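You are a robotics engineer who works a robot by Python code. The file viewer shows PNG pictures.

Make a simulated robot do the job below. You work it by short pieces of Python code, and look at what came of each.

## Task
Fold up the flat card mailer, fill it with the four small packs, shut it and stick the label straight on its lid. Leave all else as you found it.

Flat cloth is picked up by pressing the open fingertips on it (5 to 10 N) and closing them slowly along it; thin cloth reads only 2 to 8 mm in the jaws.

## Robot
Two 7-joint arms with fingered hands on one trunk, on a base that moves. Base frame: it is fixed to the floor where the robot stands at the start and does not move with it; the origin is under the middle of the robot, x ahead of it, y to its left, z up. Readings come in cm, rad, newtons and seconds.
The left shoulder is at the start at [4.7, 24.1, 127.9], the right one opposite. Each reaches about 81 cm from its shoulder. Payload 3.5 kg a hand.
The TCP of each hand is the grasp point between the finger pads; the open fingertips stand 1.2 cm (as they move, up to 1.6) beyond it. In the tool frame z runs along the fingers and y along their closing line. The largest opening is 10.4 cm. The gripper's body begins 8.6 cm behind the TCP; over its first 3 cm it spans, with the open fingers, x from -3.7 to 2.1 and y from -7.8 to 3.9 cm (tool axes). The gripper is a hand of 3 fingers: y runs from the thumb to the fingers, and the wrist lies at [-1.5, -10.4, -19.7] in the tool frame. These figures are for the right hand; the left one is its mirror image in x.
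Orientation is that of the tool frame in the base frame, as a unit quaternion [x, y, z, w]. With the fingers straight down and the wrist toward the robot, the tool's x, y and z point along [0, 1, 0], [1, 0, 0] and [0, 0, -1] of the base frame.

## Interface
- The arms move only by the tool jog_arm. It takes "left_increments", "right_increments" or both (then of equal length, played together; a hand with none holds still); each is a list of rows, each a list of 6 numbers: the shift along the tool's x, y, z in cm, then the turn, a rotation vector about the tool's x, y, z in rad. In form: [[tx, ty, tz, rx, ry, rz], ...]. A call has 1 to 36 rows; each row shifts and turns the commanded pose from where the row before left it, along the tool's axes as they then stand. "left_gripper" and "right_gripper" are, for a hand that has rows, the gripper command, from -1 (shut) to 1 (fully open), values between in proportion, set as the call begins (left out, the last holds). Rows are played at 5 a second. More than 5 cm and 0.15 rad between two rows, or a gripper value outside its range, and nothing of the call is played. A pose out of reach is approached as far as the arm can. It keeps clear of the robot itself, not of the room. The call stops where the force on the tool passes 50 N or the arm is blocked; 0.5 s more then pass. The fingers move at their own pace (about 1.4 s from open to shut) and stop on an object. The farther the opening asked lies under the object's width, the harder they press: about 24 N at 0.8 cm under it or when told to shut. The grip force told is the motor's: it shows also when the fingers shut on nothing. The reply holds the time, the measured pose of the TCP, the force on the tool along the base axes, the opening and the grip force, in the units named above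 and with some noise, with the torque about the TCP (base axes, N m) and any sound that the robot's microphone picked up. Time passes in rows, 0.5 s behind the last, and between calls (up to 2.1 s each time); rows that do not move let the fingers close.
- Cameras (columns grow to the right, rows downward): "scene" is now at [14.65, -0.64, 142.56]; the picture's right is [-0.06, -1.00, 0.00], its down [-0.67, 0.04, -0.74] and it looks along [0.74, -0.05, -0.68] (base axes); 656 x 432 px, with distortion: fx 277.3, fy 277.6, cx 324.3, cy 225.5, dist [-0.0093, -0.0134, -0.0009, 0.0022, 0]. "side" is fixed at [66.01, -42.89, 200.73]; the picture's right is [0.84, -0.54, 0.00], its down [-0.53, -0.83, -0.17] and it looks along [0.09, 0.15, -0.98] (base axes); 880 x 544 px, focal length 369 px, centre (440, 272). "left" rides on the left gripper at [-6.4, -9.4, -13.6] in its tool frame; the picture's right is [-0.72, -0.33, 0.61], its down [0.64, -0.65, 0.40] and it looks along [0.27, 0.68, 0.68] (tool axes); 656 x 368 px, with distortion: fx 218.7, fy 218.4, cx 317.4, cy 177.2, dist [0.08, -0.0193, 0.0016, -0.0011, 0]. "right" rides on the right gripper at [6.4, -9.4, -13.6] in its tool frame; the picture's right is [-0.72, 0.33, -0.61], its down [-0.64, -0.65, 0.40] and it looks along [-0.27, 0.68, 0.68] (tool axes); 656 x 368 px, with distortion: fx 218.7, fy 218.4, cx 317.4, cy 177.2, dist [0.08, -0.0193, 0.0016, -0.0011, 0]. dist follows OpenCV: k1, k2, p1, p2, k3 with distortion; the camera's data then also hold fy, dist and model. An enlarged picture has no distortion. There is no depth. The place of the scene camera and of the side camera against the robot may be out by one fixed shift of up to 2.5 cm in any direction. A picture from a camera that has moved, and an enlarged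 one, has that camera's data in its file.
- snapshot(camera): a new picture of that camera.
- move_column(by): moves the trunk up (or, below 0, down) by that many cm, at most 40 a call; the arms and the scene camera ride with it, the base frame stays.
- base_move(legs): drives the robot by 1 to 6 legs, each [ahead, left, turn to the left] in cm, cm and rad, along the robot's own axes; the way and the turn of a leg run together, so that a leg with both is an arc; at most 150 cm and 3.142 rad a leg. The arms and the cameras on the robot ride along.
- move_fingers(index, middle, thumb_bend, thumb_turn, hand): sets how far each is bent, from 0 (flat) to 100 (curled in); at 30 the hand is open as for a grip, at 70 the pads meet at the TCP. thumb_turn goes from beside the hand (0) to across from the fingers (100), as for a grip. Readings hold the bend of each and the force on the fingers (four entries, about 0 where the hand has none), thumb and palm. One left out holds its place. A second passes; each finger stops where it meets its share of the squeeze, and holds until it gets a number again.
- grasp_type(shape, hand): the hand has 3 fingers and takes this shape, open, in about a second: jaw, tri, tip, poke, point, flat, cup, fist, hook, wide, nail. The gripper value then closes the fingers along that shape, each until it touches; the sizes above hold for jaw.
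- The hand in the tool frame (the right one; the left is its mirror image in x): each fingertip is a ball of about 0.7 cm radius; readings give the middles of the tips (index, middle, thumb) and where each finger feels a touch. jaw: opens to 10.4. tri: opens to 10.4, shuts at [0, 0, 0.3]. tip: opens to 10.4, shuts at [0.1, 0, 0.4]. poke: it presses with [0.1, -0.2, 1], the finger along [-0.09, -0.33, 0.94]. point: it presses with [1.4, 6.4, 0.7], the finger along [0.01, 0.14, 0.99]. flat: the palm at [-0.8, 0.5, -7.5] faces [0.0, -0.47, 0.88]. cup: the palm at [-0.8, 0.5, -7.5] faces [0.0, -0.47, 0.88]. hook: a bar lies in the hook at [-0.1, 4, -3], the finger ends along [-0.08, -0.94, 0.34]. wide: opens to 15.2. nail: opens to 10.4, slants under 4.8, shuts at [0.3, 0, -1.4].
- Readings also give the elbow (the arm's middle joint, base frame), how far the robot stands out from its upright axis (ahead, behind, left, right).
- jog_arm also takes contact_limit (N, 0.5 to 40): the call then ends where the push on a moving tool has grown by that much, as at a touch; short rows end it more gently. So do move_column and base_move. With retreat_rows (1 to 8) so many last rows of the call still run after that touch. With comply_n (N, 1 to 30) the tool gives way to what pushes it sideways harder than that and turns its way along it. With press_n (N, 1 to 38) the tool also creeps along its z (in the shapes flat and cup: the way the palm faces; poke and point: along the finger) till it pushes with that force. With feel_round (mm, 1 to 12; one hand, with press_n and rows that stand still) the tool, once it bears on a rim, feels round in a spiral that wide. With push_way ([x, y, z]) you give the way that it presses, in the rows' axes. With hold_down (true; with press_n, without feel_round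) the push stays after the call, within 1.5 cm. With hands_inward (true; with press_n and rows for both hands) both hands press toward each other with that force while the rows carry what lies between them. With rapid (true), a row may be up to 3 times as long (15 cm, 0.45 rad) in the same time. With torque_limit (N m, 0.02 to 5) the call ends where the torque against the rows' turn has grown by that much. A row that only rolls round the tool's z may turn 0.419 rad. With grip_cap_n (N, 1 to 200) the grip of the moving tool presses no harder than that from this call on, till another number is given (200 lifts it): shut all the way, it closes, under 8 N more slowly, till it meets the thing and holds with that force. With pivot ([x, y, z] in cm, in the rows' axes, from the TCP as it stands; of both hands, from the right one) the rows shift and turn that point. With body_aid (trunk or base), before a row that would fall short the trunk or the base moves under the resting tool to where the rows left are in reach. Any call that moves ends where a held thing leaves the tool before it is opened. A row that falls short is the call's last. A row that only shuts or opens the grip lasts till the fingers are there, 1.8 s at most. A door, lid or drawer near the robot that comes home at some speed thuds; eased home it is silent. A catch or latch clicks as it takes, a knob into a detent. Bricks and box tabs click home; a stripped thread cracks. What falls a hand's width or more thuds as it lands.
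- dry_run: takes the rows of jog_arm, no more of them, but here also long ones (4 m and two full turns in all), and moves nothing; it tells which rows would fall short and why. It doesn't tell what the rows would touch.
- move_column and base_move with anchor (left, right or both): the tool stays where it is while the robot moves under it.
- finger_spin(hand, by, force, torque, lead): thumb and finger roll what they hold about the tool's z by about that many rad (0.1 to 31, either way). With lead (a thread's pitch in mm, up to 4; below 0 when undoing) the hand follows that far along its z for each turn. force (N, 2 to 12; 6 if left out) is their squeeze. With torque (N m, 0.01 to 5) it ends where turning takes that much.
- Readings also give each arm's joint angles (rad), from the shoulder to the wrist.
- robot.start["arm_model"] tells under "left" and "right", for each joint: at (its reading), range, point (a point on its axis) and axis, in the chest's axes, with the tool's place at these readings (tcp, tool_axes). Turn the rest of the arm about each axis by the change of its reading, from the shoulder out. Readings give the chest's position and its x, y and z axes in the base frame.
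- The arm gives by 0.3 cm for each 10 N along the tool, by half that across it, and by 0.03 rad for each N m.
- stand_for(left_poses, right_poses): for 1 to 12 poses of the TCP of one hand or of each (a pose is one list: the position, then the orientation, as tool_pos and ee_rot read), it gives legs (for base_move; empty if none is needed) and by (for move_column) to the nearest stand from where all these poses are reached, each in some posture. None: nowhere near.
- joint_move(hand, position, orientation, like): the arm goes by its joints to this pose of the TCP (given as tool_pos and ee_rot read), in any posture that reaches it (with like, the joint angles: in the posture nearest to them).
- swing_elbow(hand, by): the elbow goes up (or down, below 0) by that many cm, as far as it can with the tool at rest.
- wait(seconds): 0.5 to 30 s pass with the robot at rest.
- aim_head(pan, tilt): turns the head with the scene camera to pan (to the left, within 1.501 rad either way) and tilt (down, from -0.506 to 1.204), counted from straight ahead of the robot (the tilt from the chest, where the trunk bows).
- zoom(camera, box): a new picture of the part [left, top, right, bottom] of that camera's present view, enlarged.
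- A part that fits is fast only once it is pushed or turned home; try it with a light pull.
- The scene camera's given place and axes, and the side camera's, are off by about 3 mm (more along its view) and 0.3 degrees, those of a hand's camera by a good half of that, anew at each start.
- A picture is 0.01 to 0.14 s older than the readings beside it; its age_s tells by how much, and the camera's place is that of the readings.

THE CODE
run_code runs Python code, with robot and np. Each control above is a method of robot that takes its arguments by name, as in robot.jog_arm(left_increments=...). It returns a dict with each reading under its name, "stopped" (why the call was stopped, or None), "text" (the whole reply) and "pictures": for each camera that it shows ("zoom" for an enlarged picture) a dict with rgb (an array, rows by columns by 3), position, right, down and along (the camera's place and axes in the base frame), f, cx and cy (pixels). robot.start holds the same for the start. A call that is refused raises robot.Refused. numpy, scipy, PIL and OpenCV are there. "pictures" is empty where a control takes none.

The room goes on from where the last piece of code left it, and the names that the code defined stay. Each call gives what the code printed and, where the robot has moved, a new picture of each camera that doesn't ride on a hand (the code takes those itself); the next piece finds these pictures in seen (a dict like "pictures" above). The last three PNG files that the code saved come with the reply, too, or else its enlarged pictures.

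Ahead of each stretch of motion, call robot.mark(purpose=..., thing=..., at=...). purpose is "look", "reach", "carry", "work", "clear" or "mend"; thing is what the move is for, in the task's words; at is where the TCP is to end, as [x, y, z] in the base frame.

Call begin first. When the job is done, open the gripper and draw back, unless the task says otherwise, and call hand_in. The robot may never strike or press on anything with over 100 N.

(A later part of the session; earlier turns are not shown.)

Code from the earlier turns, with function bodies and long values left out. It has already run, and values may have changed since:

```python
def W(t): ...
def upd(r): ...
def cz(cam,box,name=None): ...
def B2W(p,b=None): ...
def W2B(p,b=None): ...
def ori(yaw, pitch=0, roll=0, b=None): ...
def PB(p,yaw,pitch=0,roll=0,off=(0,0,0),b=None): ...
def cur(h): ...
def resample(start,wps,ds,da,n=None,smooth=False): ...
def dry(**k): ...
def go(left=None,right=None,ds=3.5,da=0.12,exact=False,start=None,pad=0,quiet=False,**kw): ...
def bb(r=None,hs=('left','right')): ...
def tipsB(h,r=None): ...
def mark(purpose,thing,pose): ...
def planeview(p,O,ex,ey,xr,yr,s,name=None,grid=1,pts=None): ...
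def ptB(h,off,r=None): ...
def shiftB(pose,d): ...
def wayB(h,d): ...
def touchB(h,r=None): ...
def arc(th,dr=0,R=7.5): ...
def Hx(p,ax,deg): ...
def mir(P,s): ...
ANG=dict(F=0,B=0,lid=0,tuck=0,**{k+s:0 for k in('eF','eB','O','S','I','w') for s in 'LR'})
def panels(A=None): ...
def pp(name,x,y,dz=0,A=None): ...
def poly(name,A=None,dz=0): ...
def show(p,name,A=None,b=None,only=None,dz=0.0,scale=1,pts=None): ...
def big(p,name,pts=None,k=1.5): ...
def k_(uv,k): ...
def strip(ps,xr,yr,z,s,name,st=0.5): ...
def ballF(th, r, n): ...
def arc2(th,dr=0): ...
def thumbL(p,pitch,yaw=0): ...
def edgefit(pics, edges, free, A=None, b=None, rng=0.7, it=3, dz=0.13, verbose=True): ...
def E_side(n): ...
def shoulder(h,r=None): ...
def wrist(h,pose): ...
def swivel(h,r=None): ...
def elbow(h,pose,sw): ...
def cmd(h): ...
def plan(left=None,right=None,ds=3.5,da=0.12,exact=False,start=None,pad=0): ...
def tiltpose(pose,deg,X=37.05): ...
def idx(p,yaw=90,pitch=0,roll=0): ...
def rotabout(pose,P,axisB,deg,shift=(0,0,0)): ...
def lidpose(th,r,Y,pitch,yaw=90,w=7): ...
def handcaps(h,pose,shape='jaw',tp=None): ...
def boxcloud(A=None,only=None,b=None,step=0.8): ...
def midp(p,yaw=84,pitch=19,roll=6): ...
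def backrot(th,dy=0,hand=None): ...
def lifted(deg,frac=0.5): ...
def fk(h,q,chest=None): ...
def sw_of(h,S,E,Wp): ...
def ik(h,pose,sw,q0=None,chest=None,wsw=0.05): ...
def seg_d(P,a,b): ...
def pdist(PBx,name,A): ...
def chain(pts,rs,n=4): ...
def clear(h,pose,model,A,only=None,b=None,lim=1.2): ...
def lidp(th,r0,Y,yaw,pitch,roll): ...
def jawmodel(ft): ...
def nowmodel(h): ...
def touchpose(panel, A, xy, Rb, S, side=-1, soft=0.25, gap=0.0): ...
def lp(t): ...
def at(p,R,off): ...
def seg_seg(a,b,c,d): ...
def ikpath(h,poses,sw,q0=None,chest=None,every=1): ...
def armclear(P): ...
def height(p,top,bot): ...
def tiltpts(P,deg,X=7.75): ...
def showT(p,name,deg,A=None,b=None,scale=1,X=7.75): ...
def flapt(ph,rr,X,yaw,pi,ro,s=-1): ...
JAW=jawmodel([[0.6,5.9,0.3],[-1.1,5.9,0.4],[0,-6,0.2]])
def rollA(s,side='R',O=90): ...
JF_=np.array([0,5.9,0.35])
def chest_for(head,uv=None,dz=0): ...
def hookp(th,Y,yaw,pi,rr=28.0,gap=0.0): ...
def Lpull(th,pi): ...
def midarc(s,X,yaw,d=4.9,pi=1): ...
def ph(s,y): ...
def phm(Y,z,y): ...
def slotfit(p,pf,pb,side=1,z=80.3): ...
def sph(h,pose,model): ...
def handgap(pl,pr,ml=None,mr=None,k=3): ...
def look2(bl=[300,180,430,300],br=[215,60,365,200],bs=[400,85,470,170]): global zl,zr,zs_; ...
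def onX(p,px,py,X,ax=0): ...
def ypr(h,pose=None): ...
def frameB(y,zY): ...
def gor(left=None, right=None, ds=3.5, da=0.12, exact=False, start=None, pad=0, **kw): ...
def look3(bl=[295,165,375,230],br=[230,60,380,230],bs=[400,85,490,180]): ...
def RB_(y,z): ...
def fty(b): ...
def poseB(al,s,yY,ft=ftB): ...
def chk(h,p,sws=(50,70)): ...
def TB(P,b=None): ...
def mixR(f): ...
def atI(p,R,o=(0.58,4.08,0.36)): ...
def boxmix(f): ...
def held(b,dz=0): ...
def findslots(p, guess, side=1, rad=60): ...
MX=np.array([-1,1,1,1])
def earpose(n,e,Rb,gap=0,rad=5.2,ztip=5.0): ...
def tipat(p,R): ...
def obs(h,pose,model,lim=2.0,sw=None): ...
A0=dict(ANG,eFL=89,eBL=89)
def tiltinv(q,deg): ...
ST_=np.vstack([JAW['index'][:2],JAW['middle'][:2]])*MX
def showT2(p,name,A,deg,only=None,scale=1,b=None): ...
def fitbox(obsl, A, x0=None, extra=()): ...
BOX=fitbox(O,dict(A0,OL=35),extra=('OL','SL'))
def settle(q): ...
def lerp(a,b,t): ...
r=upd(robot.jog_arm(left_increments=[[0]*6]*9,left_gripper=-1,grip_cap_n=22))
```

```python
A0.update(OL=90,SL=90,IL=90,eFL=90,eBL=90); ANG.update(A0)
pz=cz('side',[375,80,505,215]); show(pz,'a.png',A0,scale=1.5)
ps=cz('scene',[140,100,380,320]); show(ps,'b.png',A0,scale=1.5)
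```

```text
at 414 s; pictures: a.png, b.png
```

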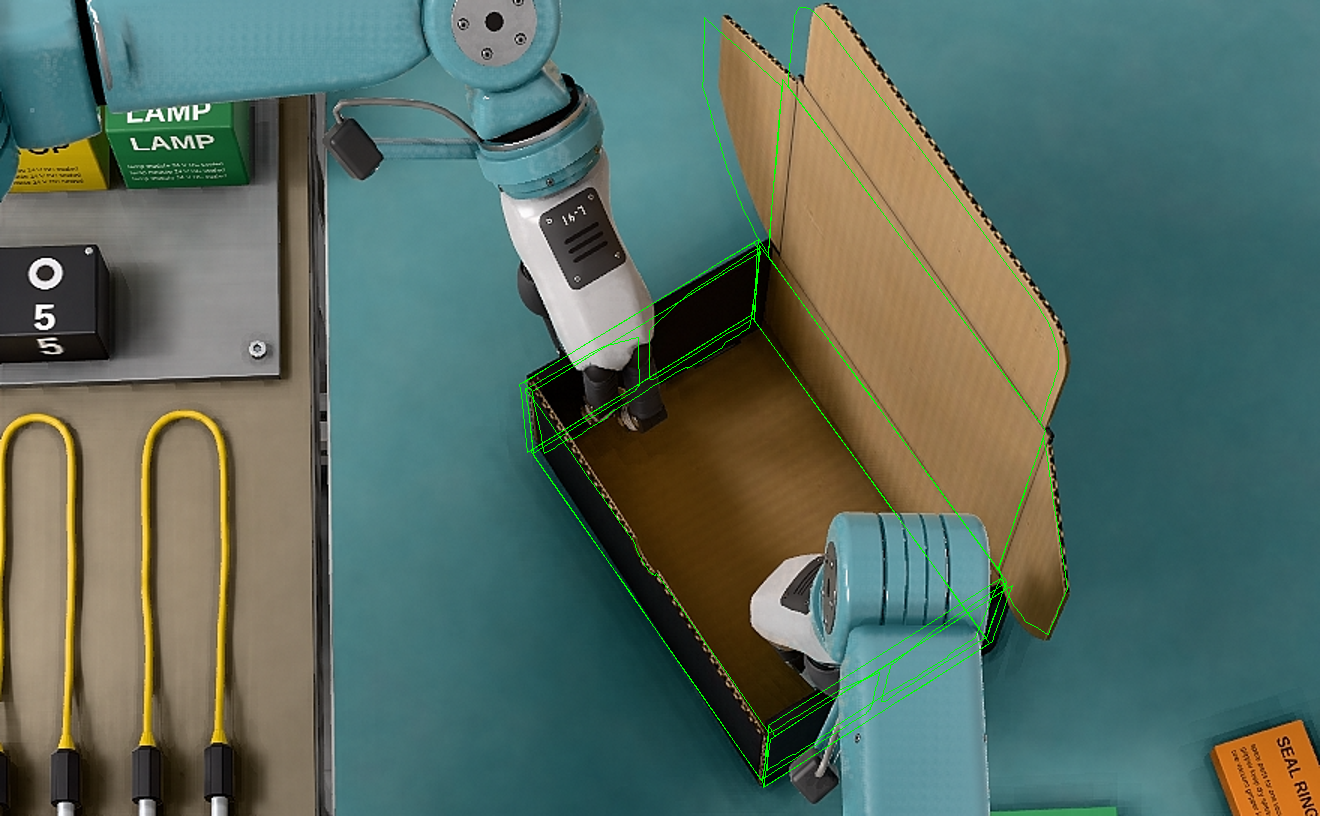

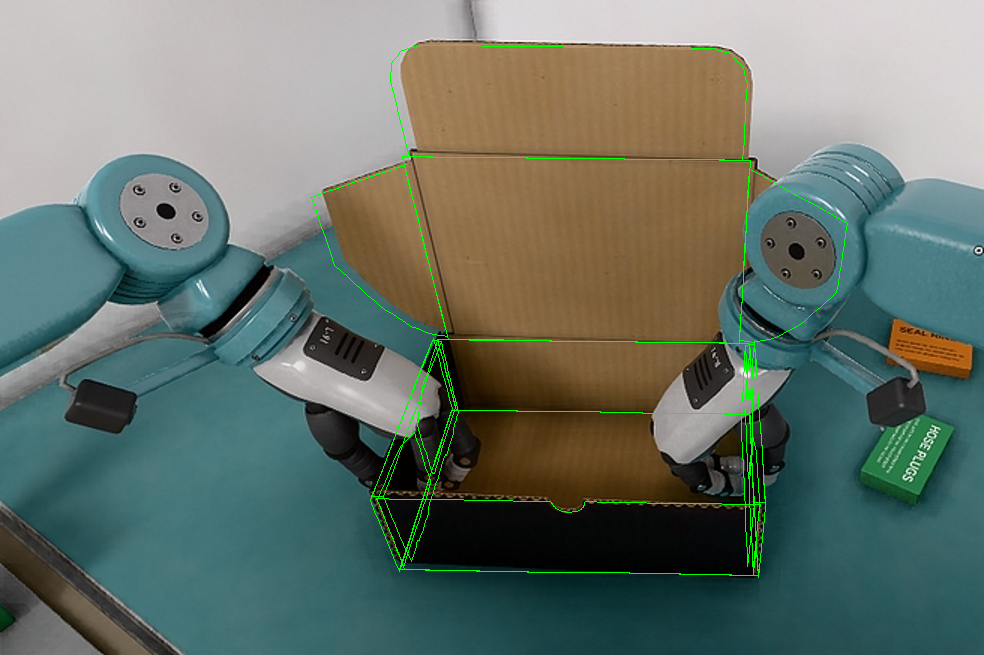

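```python
ob=[(pz,'F',-15.15,11.75,530/1.5,380/1.5),(pz,'F',-15.15,-11.75,765/1.5,733/1.5),(pz,'lid',30.1,10.95,800/1.5,80/1.5),(pz,'lid',30.1,-10.95,1050/1.5,433/1.5),
    (ps,'lid',30.1,10.95,413/1.5,153/1.5),(ps,'lid',30.1,-10.95,754/1.5,160/1.5),(ps,'F',-15.15,11.75,380/1.5,494/1.5),(ps,'F',-15.15,-11.75,760/1.5,504/1.5)]
b=fitbox(ob,A0,extra=('lid',))
BOX.update(b); print(BOX)
show(pz,'a.png',A0,scale=1.5); show(ps,'b.png',A0,scale=1.5)
bb(); print(tipsB('left'),tipsB('right'), ypr('right'))
print(JAW if not isinstance(JAW,dict) else {k:v.round(1).tolist() for k,v in JAW.items()})
print(JF_,MX,ST_)
```

```text
res 0.2 u,v,a,roll [85.45 57.49] [31.8  -0.29] {'lid': np.float64(-0.9)}
{'u': np.float64(85.44867554649747), 'v': np.float64(57.48869734323496), 'a': np.float64(0.5549564628428273)}
t 413.5 stopped: None
  >> left joints allow a turn about the tool's z of: [0.524, -3.84]
  L B [-4.21 12.05  3.15] F [-1.71  0.67  0.1 ] w 1.0 g 22.0 ff [15.5, 0.1, 0.0, 0.0, 17.0, 0.0] elbT [ 44.39  68.06 105.57]
  R B [ -0.88 -11.04   2.55] F [ 1.49  0.83 24.8 ] w 0.69 g 24.0 ff [30.9, 8.6, 0.1, 0.1, 41.1, 0.1] elbT [ 88.18  16.39 106.51]
[[-4.44 11.06  2.61]
 [-3.11 10.75  3.05]
 [-3.82 12.87  3.05]] [[ -1.4  -10.58   2.05]
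 [  0.01 -10.33   2.43]
 [ -0.8  -12.38   2.67]] {'x': array([-0.95, -0.24, -0.19]), 'y': array([-0.16,  0.92, -0.36]), 'z': array([ 0.26, -0.32, -0.91])}
{'index': [[0.6, 5.9, 0.3, 0.7], [0.6, 5.8, -0.7, 0.8], [0.7, 5.6, -1.7, 0.9], [0.7, 5.5, -2.8, 0.9], [0.8, 5.4, -3.8, 1.0], [0.8, 4.8, -4.8, 1.0], [0.9, 4.3, -5.7, 1.1], [0.9, 3.7, -6.7, 1.1], [1.0, 3.2, -7.7, 1.2]], 'middle': [[-1.1, 5.9, 0.4, 0.7], [-1.1, 6.1, -0.8, 0.8], [-1.1, 6.3, -1.9, 0.9], [-1.1, 6.6, -3.1, 0.9], [-1.1, 6.8, -4.2, 1.0], [-1.0, 5.9, -5.1, 1.0], [-1.0, 5.0, -6.0, 1.1], [-1.0, 4.1, -6.8, 1.1], [-1.0, 3.2, -7.7, 1.2]], 'thumb': [[0.0, -6.0, 0.2, 0.8], [0.1, -5.9, -1.0, 0.8], [0.1, -5.8, -2.2, 1.0], [0.2, -5.7, -3.3, 1.0], [0.3, -5.7, -4.5, 1.2], [0.4, -4.8, -5.6, 1.2], [0.4, -3.9, -6.8, 1.3], [0.5, -3.1, -7.9, 1.4], [0.6, -2.2, -9.0, 1.5]], 'body': [[0.0, 0.9, -9.0, 2.3], [-0.1, -0.3, -10.0, 2.4], [-0.2, -1.6, -10.9, 2.5], [-0.4, -2.8, -11.9, 2.6], [-0.5, -4.0, -12.8, 2.7], [-0.6, -4.6, -13.2, 2.9], [-0.8, -5.2, -13.6, 3.2], [-0.9, -5.7, -14.1, 3.4], [-1.0, -6.3, -14.5, 3.6], [-1.1, -7.3, -15.8, 3.9], [-1.2, -8.4, -17.1, 4.2], [-1.4, -9.4, -18.4, 4.5], [-1.5, -10.4, -19.7, 4.8], [3.0, -8.0, -15.0, 1.3], [4.7, -8.9, -14.6, 1.8], [6.4, -9.8, -14.2, 2.2]]}
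[0.   5.9  0.35] [-1  1  1  1] [[-0.6   5.9   0.3   0.72]
 [-0.65  5.76 -0.72  0.79]
 [ 1.1   5.9   0.4   0.72]
 [ 1.09  6.12 -0.75  0.79]]
at 414 s; pictures: a.png, b.png
```

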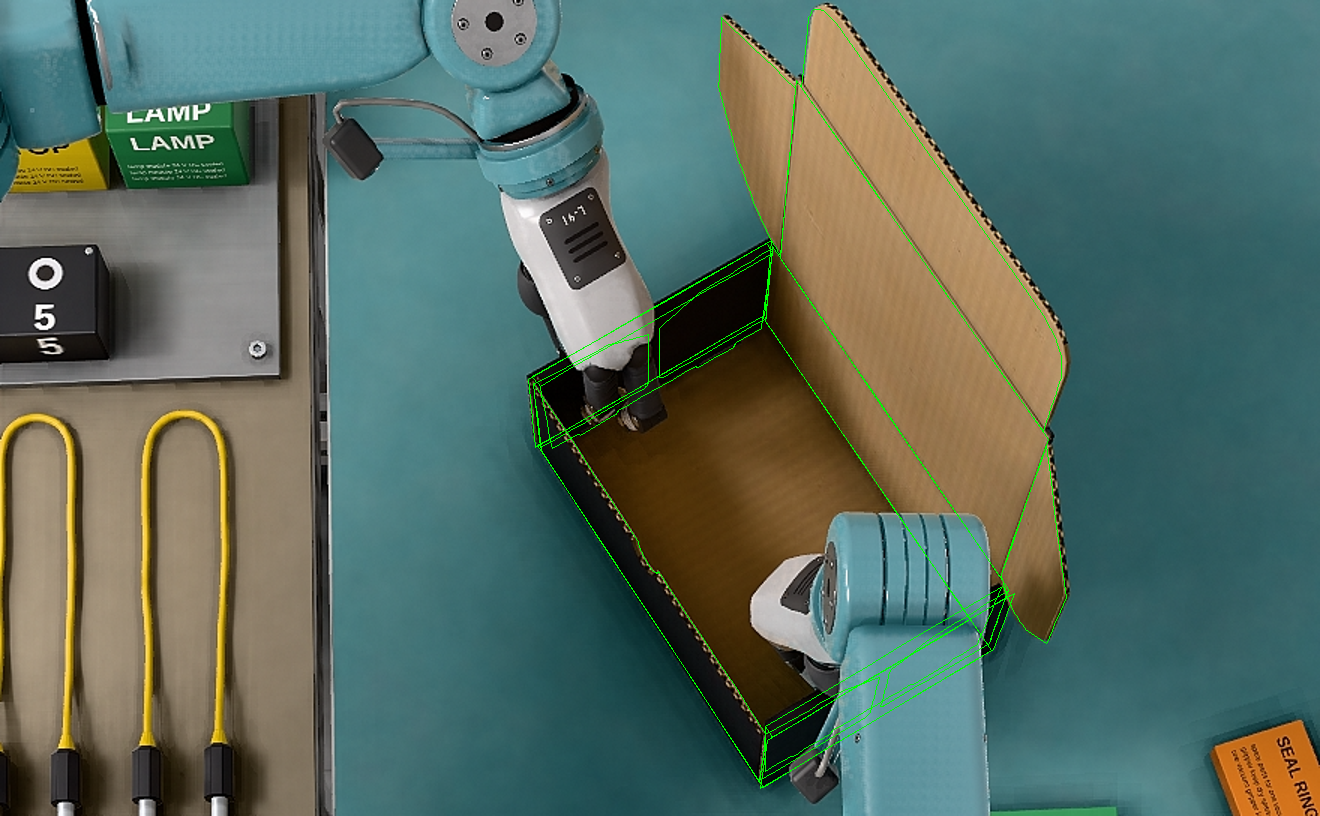

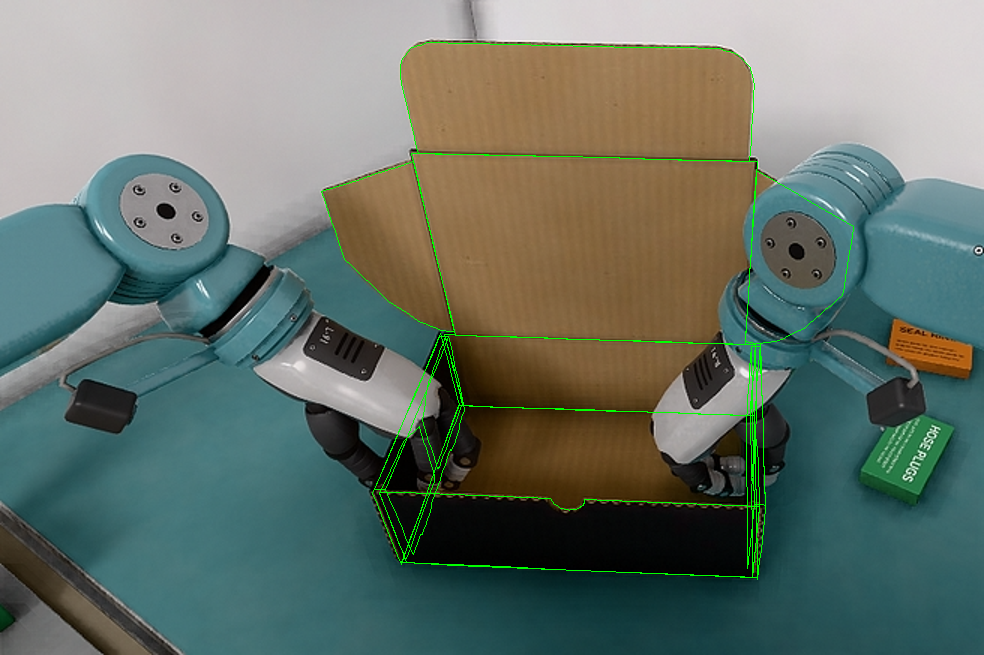

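```python
def jawm(g):
    h=0.7+2.6*(g+1); return jawmodel([[0.6,h,0.35],[-1.1,h,0.4],[0,-h-0.1,0.25]])
c0=cur('right')
w1=shiftB(c0,(0,0,0.1))
w2=PB((-0.9,-11.4,6.0),85,-14,-12)
w3=PB((-0.6,-10.8,10.3),85,-4,-12)
for w in resample(c0,[w1,w2,w3],1.5,0.1): print(W2B(w[0]).round(1),clear('right',w,jawm(-0.35),A0,lim=0.8))
Rp=ori(86,10,-7)
tipc=np.array([-0.3,0.7,0.4])
def tipP(p,R,off): return (B2W(p)-R.apply(np.array(off,float)),R)
w5=tipP((2.3,11.55,8.2+0.7+0.7),Rp,tipc)
w4=tipP((2.0,7.0,10.8),Rp,tipc)
for w in resample(w3,[w4,w5],3,0.1): print(W2B(w[0]).round(1),clear('right',w,jawm(-1),A0,lim=1.5),'|',handgap(cur('left'),w,mr=jawm(-1)))
print(chk('right',w5))
dry(right=[w1,w2,w3,w4,w5]);
print(W2B(w5[0]+w5[1].apply([[0.6,0.7,0.4],[-1.1,0.7,0.4],[0,-0.8,0.3]])))
```

```text
[ -0.9 -11.2   3.7] thumb0/OR:0.58o
[ -0.9 -11.3   4.9] thumb0/OR:0.74o
[ -0.9 -11.4   6. ] 
[ -0.8 -11.2   7.4] thumb0/OR:0.69o thumb0/SR:0.69o
[ -0.7 -11.    8.9] 
[ -0.6 -10.8  10.3] 
[-0.2 -8.1 10.4]  | Lmiddle7/Rmiddle4:11.23 Lmiddle6/Rmiddle4:11.25 Lmiddle8/Rmiddle4:11.32
[ 0.1 -5.4 10.5]  | Lmiddle8/Rmiddle4:9.08 Lmiddle7/Rmiddle4:9.08 Lmiddle6/Rmiddle4:9.22
[ 0.5 -2.6 10.7]  | Lmiddle8/Rmiddle4:7.05 Lmiddle7/Rmiddle4:7.20 Lmiddle6/Rmiddle4:7.51
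[ 0.8  0.1 10.8]  | Lmiddle8/Rmiddle4:5.41 Lmiddle8/Rindex4:5.44 Lmiddle8/Rindex3:5.59
[ 1.2  2.8 10.9]  | Lmiddle8/Rindex3:3.74 Lmiddle8/Rindex4:3.82 Lmiddle8/Rindex2:3.85
[ 1.5  5.5 11. ]  | Lmiddle8/Rindex2:2.55 Lmiddle8/Rindex1:2.62 Lmiddle8/Rindex3:2.71
[ 1.7  8.2 10.5]  | Lbody1/Rindex4:1.80 Lbody0/Rindex3:1.92 Lbody0/Rindex4:1.93
[ 1.9 10.8  9.8] index0/OL:1.09i index0/SL:1.03o index0/IL:1.04i middle0/OL:1.28i middle0/SL:1.19o middle0/IL:1.19i thumb0/SL:1.35o thumb0/IL:1.35o | Lbody3/Rindex6:1.07 Lbody2/Rindex5:1.12 Lbody2/Rindex6:1.14
sw50 e0.0 q4 0.33 q5 1.46 q6 -0.97 q7 -1.02 elb[ 76.  29. 109.] wr[ 87.  55. 107.] (17.4, 22.5)
      sw70 e0.0 q4 0.33 q5 1.81 q6 -0.91 q7 -1.03 elb[ 76.  29. 109.] wr[ 87.  55. 107.] (17.4, 22.9)
11 rows: right hand would fall short: row 11 (row 11: the arm is stretched; short by 1.2 cm and 0.0 rad; the last pose is in reach with the trunk moved by -15.0 cm; with body_aid the robot looks for a place from which the rows are in reach)
right fingertips at the last pose, as now bent (base frame): [[104.9, 13.9, 88.6], [106.3, 13.6, 88.8], [104.9, 11.9, 88.3]]
[[ 1.41 11.63  9.49]
 [ 3.09 11.48  9.7 ]
 [ 1.89 10.09  9.4 ]]
at 414 s; pictures: scene, side
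```

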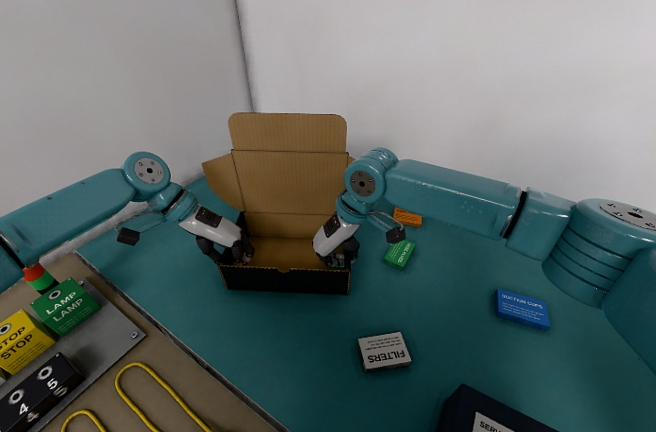

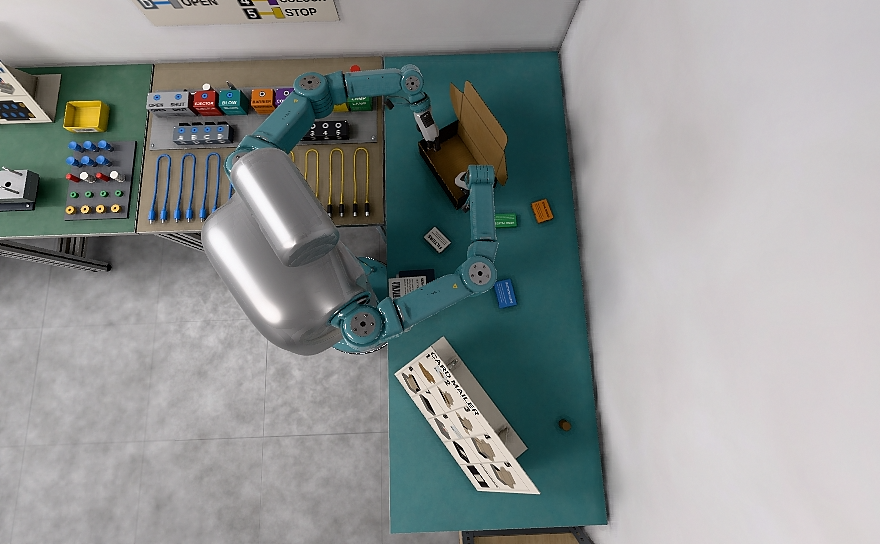

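```python
for ypr_ in [(84,20,-7),(82,25,-8),(80,28,-6)]:
    Rp=ori(*ypr_)
    w5=tipP((2.3,11.55,8.2+0.7+0.6),Rp,tipc); w4=tipP((2.0,7.0,11.0),Rp,tipc); w6=tipP((2.3,11.55,7.2),Rp,tipc)
    print(ypr_,clear('right',w5,jawm(-1),A0,lim=1.5),'|',handgap(cur('left'),w5,mr=jawm(-1)))
    print(chk('right',w6,(50,)))
    dry(right=[w1,w2,w3,w4,w5,w6]);
    print(W2B(w5[0]+w5[1].apply([[0.6,0.7,0.4],[-1.1,0.7,0.4],[0,-0.8,0.3]])))
```

```text
(84, 20, -7) index0/OL:0.99i index0/SL:0.93o index0/IL:0.95i middle0/OL:1.19i middle0/SL:1.08o middle0/IL:1.08i thumb0/SL:1.03o thumb0/IL:1.03o | Lbody2/Rindex5:1.26 Lbody2/Rindex6:1.33 Lbody1/Rindex5:1.43
sw50 e0.0 q4 0.65 q5 1.53 q6 -0.81 q7 -0.97 elb[ 79.  26. 103.] wr[ 88.  52. 102.] (16.1, 16.4)
12 rows: every row is in reach
right fingertips at the last pose, as now bent (base frame): [[104.9, 13.8, 86.2], [106.3, 13.4, 86.4], [104.8, 11.9, 85.5]]
[[ 1.42 11.68  9.4 ]
 [ 3.09 11.43  9.59]
 [ 1.84 10.16  9.05]]
(82, 25, -8) index0/OL:0.96i index0/SL:0.92o index0/IL:0.94i middle0/OL:1.21i middle0/SL:1.09o middle0/IL:1.09o thumb0/OL:1.41i thumb0/SL:0.90o thumb0/IL:0.90o | Lbody2/Rindex5:1.27 Lbody1/Rindex5:1.35 Lbody2/Rindex6:1.35
sw50 e0.0 q4 0.80 q5 1.52 q6 -0.70 q7 -0.92 elb[ 80.  24. 101.] wr[ 87.  51. 101.] (15.3, 14.1)
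12 rows: every row is in reach
right fingertips at the last pose, as now bent (base frame): [[104.9, 13.9, 86.2], [106.3, 13.3, 86.4], [104.8, 12.0, 85.3]]
[[ 1.42 11.73  9.39]
 [ 3.08 11.39  9.6 ]
 [ 1.8  10.22  8.92]]
(80, 28, -6) index0/OL:0.99i index0/SL:0.95o index0/IL:0.98i middle0/OL:1.20i middle0/SL:1.06o middle0/IL:1.06o thumb0/OL:1.34i thumb0/SL:0.82o thumb0/IL:0.82o | Lbody2/Rindex5:1.48 Lbody1/Rindex5:1.51 Lbody1/Rindex4:1.52
sw50 e0.0 q4 0.82 q5 1.58 q6 -0.66 q7 -0.94 elb[ 80.  23. 101.] wr[ 88.  50. 100.] (15.1, 13.4)
12 rows: every row is in reach
right fingertips at the last pose, as now bent (base frame): [[104.8, 13.9, 86.2], [106.2, 13.3, 86.3], [104.7, 12.1, 85.2]]
[[ 1.43 11.75  9.42]
 [ 3.08 11.37  9.57]
 [ 1.76 10.27  8.86]]
at 414 s; pictures: scene, side
```

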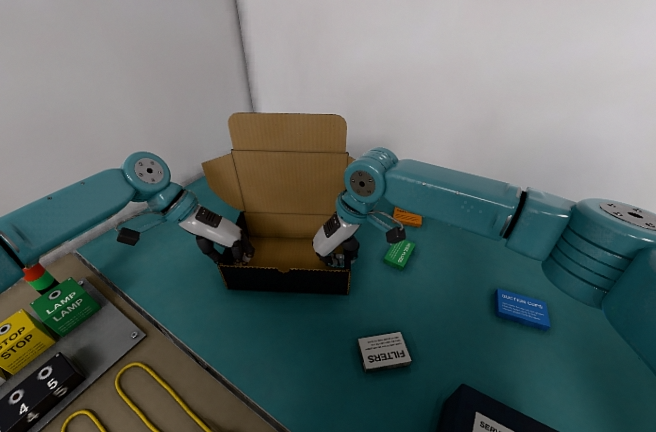

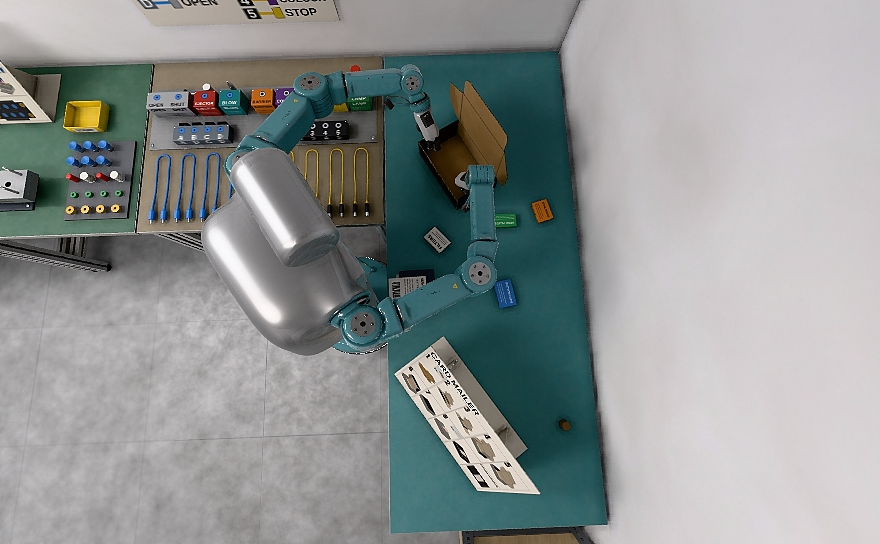

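```python
Rp=ori(85,18,-6)
w5=tipP((2.3,11.5,8.2+0.7+0.7),Rp,tipc); w4=tipP((2.0,7.0,11.0),Rp,tipc)
mark('clear','mailer right wall',w3)
c=cmd('right'); cl=cmd('left')
wr=[w1,w1,shiftB(w1,(0,0,0.5))]+resample(w1,[w2,w3],3.0,0.14)
r=gor(right=wr,left=[cl]*len(wr),exact=True,right_gripper=-0.35,grip_cap_n=11)
mark('reach','mailer left wall top',w5)
r=gor(right=[w4,w5],ds=4,da=0.13,right_gripper=-1,grip_cap_n=30)
print(tipsB('left'),tipsB('right'))
pz=cz('side',[375,80,505,215]); show(pz,'a.png',A0,scale=1.2)
p3=cz('right',[150,60,500,300]); show(p3,'b.png',A0,only=['SL','IL'],scale=1.2)
p4=cz('scene',[200,170,290,280]); show(p4,'c.png',A0,only=['SL'],scale=1.2)
```

```text
t 415.9 stopped: None
  >> left joints allow a turn about the tool's z of: [0.524, -3.84]
  >> right joints allow a turn about the tool's z of: [3.142, -1.047]
  L B [-4.24 11.99  3.13] F [ 0.3   0.01 -0.4 ] w 1.21 g 10.8 ff [8.2, 0.1, 0.0, 0.0, 8.3, 0.0] elbT [ 44.24  67.92 105.63]
  R B [ -0.5  -10.28  10.15] F [0.79 0.81 0.4 ] w 3.53 g 0.0 ff [0.0, 0.0, 0.1, 0.1, 0.1, 0.1] elbT [ 89.96  12.24 108.16]
t 417.7 stopped: None
  >> right joints allow a turn about the tool's z of: [0.175, 0.0]
  L B [-4.24 11.97  3.15] F [-0.08 -1.2  -0.7 ] w 1.21 g 11.3 ff [8.3, 0.0, 0.0, 0.0, 8.0, 0.0] elbT [ 44.24  67.92 105.63]
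  R B [ 2.09 10.74  9.78] F [-0.21  0.7  -0.3 ] w 0.01 g 0.2 ff [0.1, 0.1, 0.1, 0.0, 0.1, 0.1] elbT [ 80.46  26.27 106.17]
[[-4.84 10.85  2.58]
 [-3.21 10.41  2.92]
 [-4.06 12.76  3.01]] [[ 1.62 11.33  9.44]
 [ 3.26 11.23  9.71]
 [ 2.06  9.96  9.23]]
at 418 s; pictures: scene, side, a.png, b.png, c.png
```

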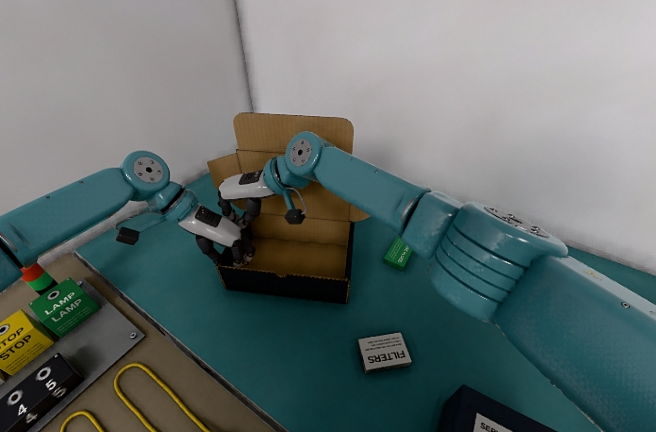

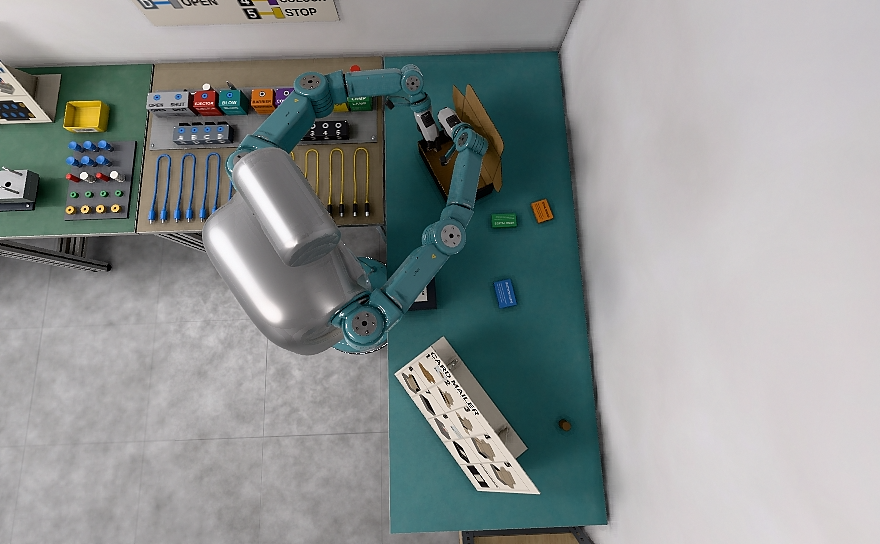

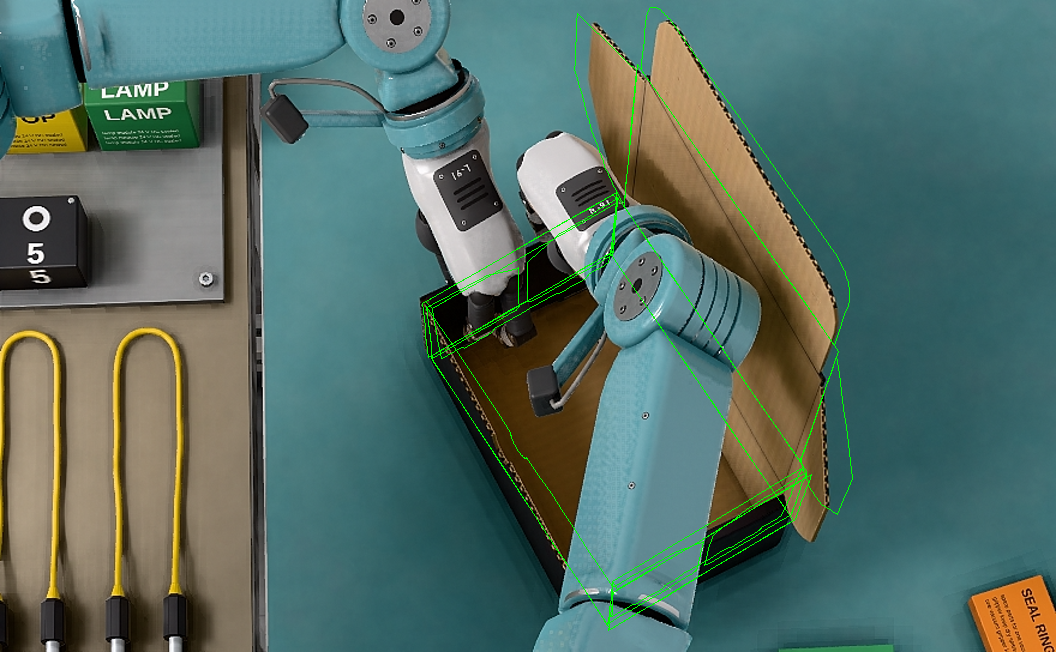

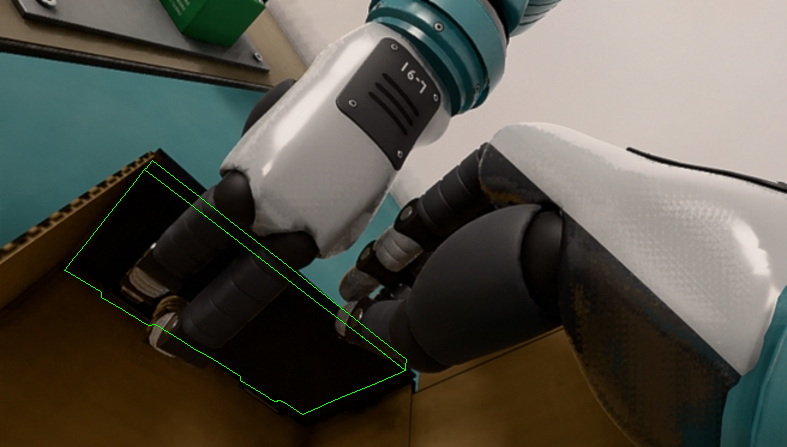

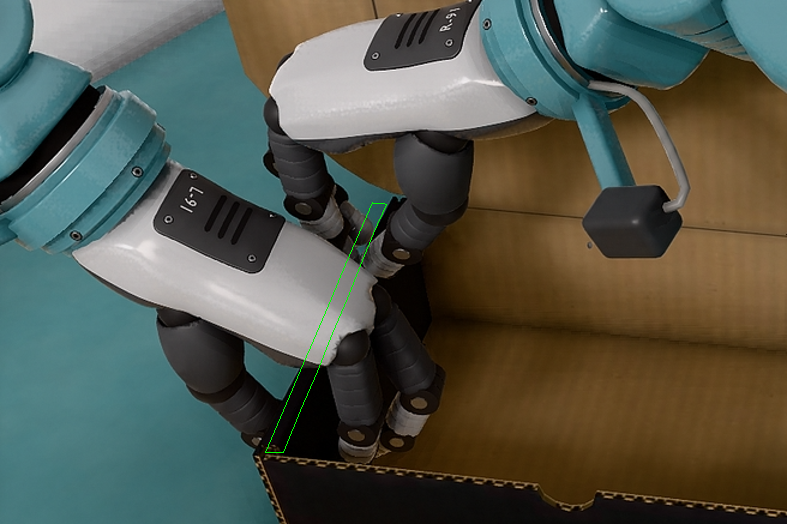

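```python
ps=cz('scene',[140,100,380,320]); pz=cz('side',[375,80,505,215]); p5=cz('left',[200,40,460,320])
show(ps,'a.png',A0,only=['x'],scale=1.5); show(pz,'b.png',A0,only=['x'],scale=1.5); show(p5,'c.png',A0,only=['OL'],scale=1.5)
```

```text
at 418 s; pictures: a.png, b.png, c.png
```

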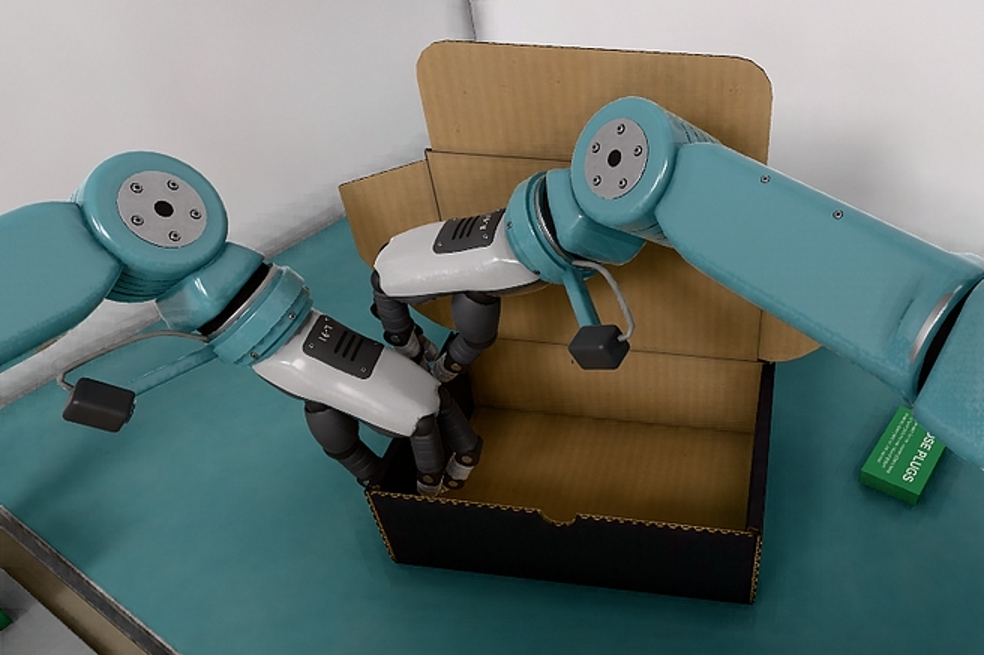

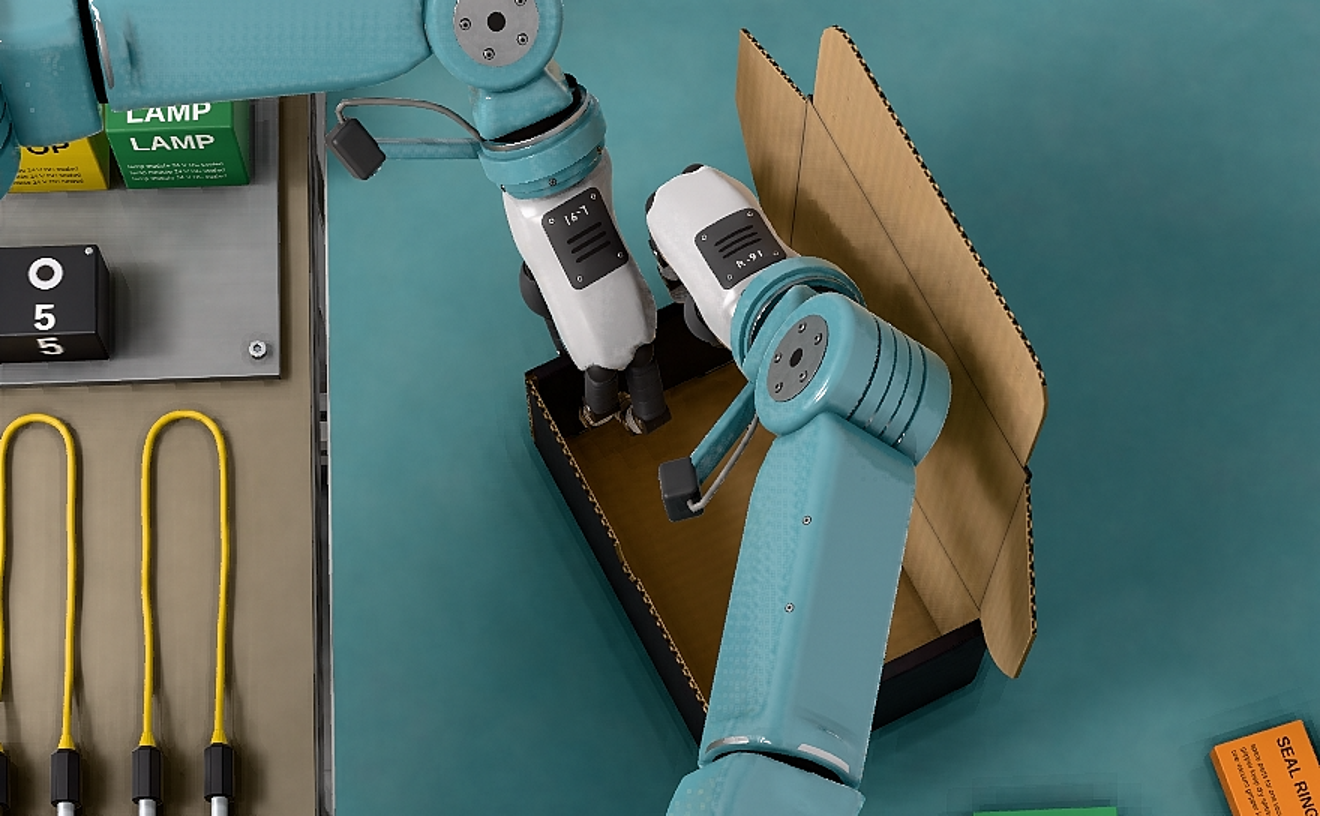

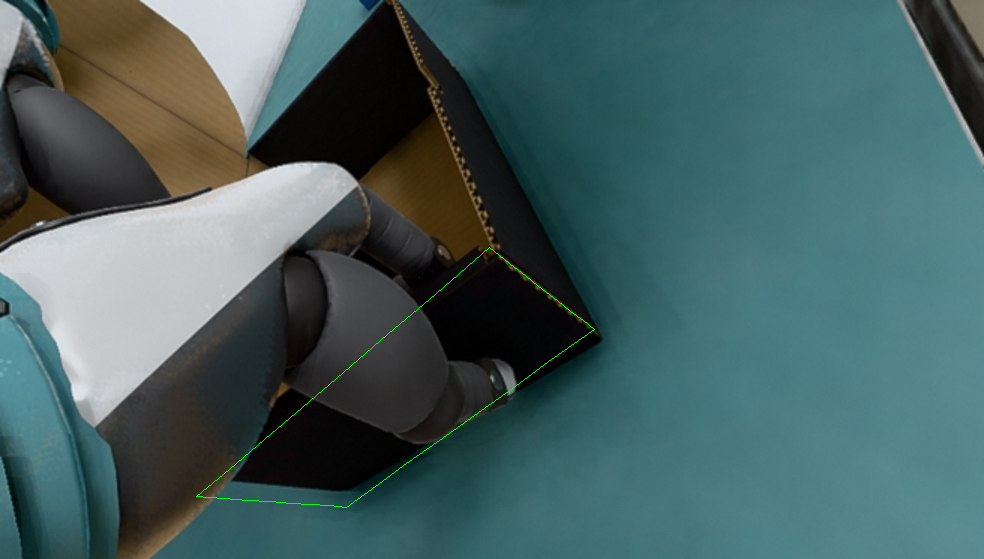

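```python
k=1.5
ob=[(pz,'F',-15.15,11.75,528/k,376/k),(pz,'lid',30.1,10.95,810/k,100/k),(pz,'lid',30.1,-10.95,1027/k,473/k),(pz,'lid',15.15,-10.95,980/k,617/k),
    (ps,'lid',30.1,10.95,427/k,151/k),(ps,'lid',15.15,-10.95,759/k,362/k),(ps,'F',-15.15,11.75,372/k,491/k),(ps,'F',-15.15,-11.75,756/k,534/k)]
b=fitbox(ob,A0,extra=('lid',))
BOX.update(b); print(BOX)
show(pz,'a.png',A0,scale=1.5); show(p3,'b.png',A0,only=['SL','IL'],scale=1.2); show(p5,'c.png',A0,only=['OL','SL'],scale=1.5)
bb(); print(tipsB('left'),tipsB('right'), ypr('right'))
```

```text
res 0.28 u,v,a,roll [84.73 56.59] [26.78  0.21] {'lid': np.float64(-0.8)}
{'u': np.float64(84.72667585464396), 'v': np.float64(56.59095836078246), 'a': np.float64(0.4673241247426706)}
t 417.7 stopped: None
  >> right joints allow a turn about the tool's z of: [0.175, 0.0]
  L B [-4.23 12.03  3.15] F [ 0.03 -1.2  -0.7 ] w 1.21 g 11.3 ff [8.3, 0.0, 0.0, 0.0, 8.0, 0.0] elbT [ 44.24  67.92 105.63]
  R B [ 2.19 11.36  9.78] F [-0.27  0.68 -0.3 ] w 0.01 g 0.2 ff [0.1, 0.1, 0.1, 0.0, 0.1, 0.1] elbT [ 80.46  26.27 106.17]
[[-4.72 10.86  2.58]
 [-3.06 10.57  2.92]
 [-4.11 12.83  3.01]] [[ 1.67 11.9   9.44]
 [ 3.31 11.95  9.71]
 [ 2.23 10.58  9.23]] {'x': array([-0.99,  0.03, -0.1 ]), 'y': array([-0.  ,  0.95,  0.31]), 'z': array([ 0.1 ,  0.3 , -0.95])}
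at 418 s; pictures: a.png, b.png, c.png
```

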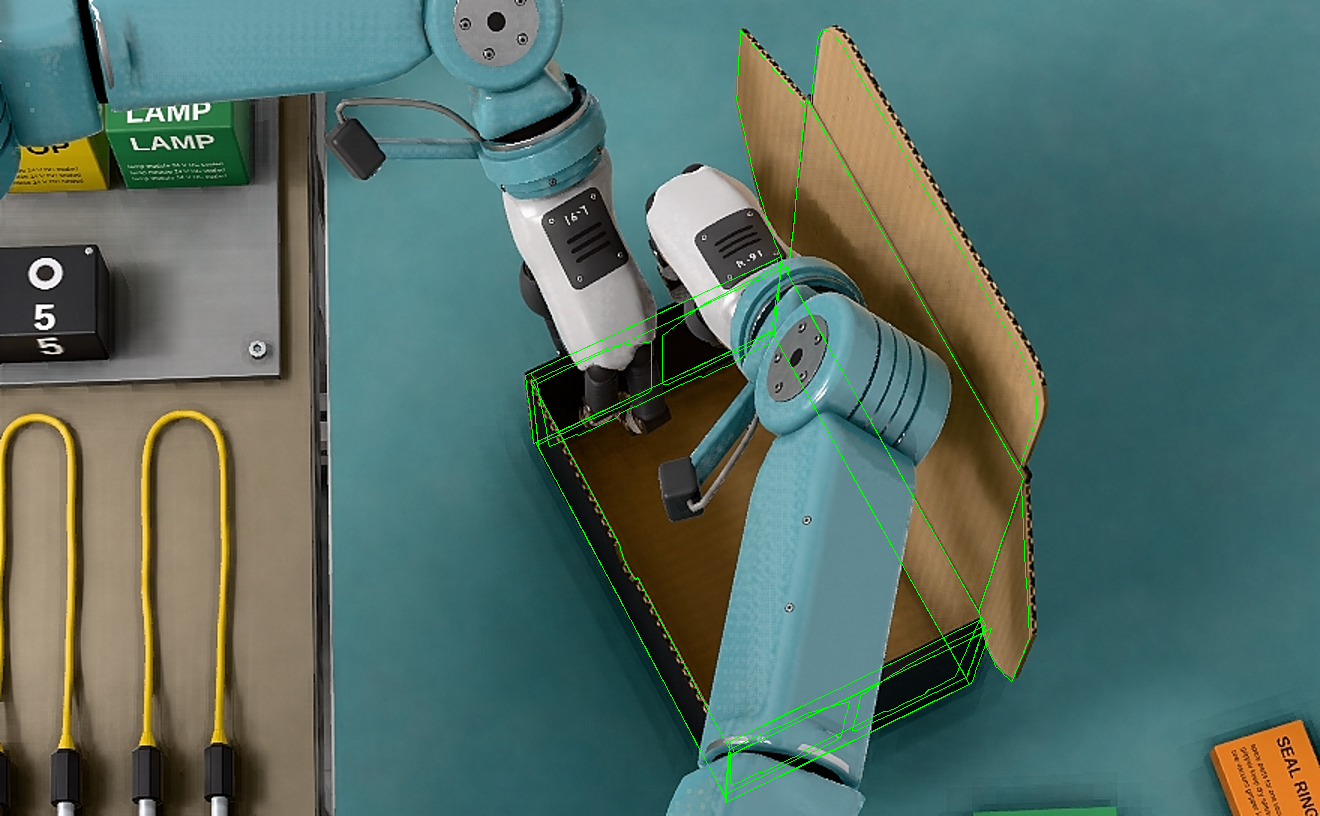

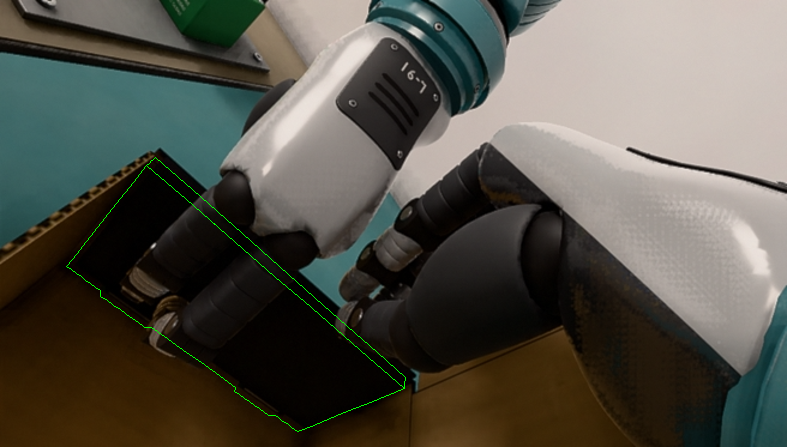

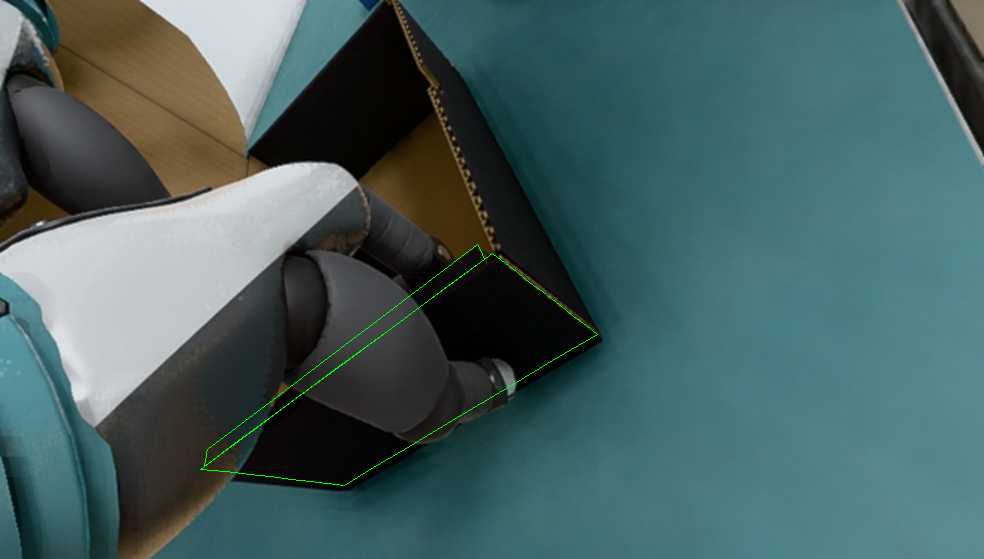

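```python
c=cmd('right')
t1=shiftB(c,(0,-0.42,-0.35))
mark('work','mailer left wall top',shiftB(t1,(0,0,-0.5)))
down=c[1].inv().apply([0,0,-1.0])
r=gor(right=[t1]*12,exact=True,press_n=26,push_way=[float(x) for x in down],hold_down=True)
print(tipsB('left'),tipsB('right'),touchB('right'))
z2=robot.zoom(camera='side',box=[410,110,470,160])
z3=robot.zoom(camera='right',box=[150,60,500,300])
```

```text
t 420.2 stopped: None
  >> right joints allow a turn about the tool's z of: [0.175, 0.0]
  >> heard: click, click
  L B [-4.31 12.17  3.17] F [ 3.33  1.76 -0.3 ] w 1.18 g 11.0 ff [7.1, 0.0, 0.0, 0.0, 8.5, 0.0] elbT [ 43.95  68.14 105.45]
  R B [ 1.88 11.12  8.89] F [-0.07 -3.12 24.9 ] w 0.01 g 24.1 ff [41.4, 0.0, 0.0, 0.0, 0.1, 0.0] elbT [ 80.43  26.24 105.49]
[[-4.81 11.01  2.59]
 [-3.15 10.71  2.93]
 [-4.2  12.97  3.04]] [[ 1.24 11.39  8.51]
 [ 2.93 11.26  8.71]
 [ 2.02 11.01  8.65]] [array([ 1.18, 11.56,  8.12]), None, None]
at 420 s; pictures: scene, side, 1056_zoom.png, 1057_zoom.png
```

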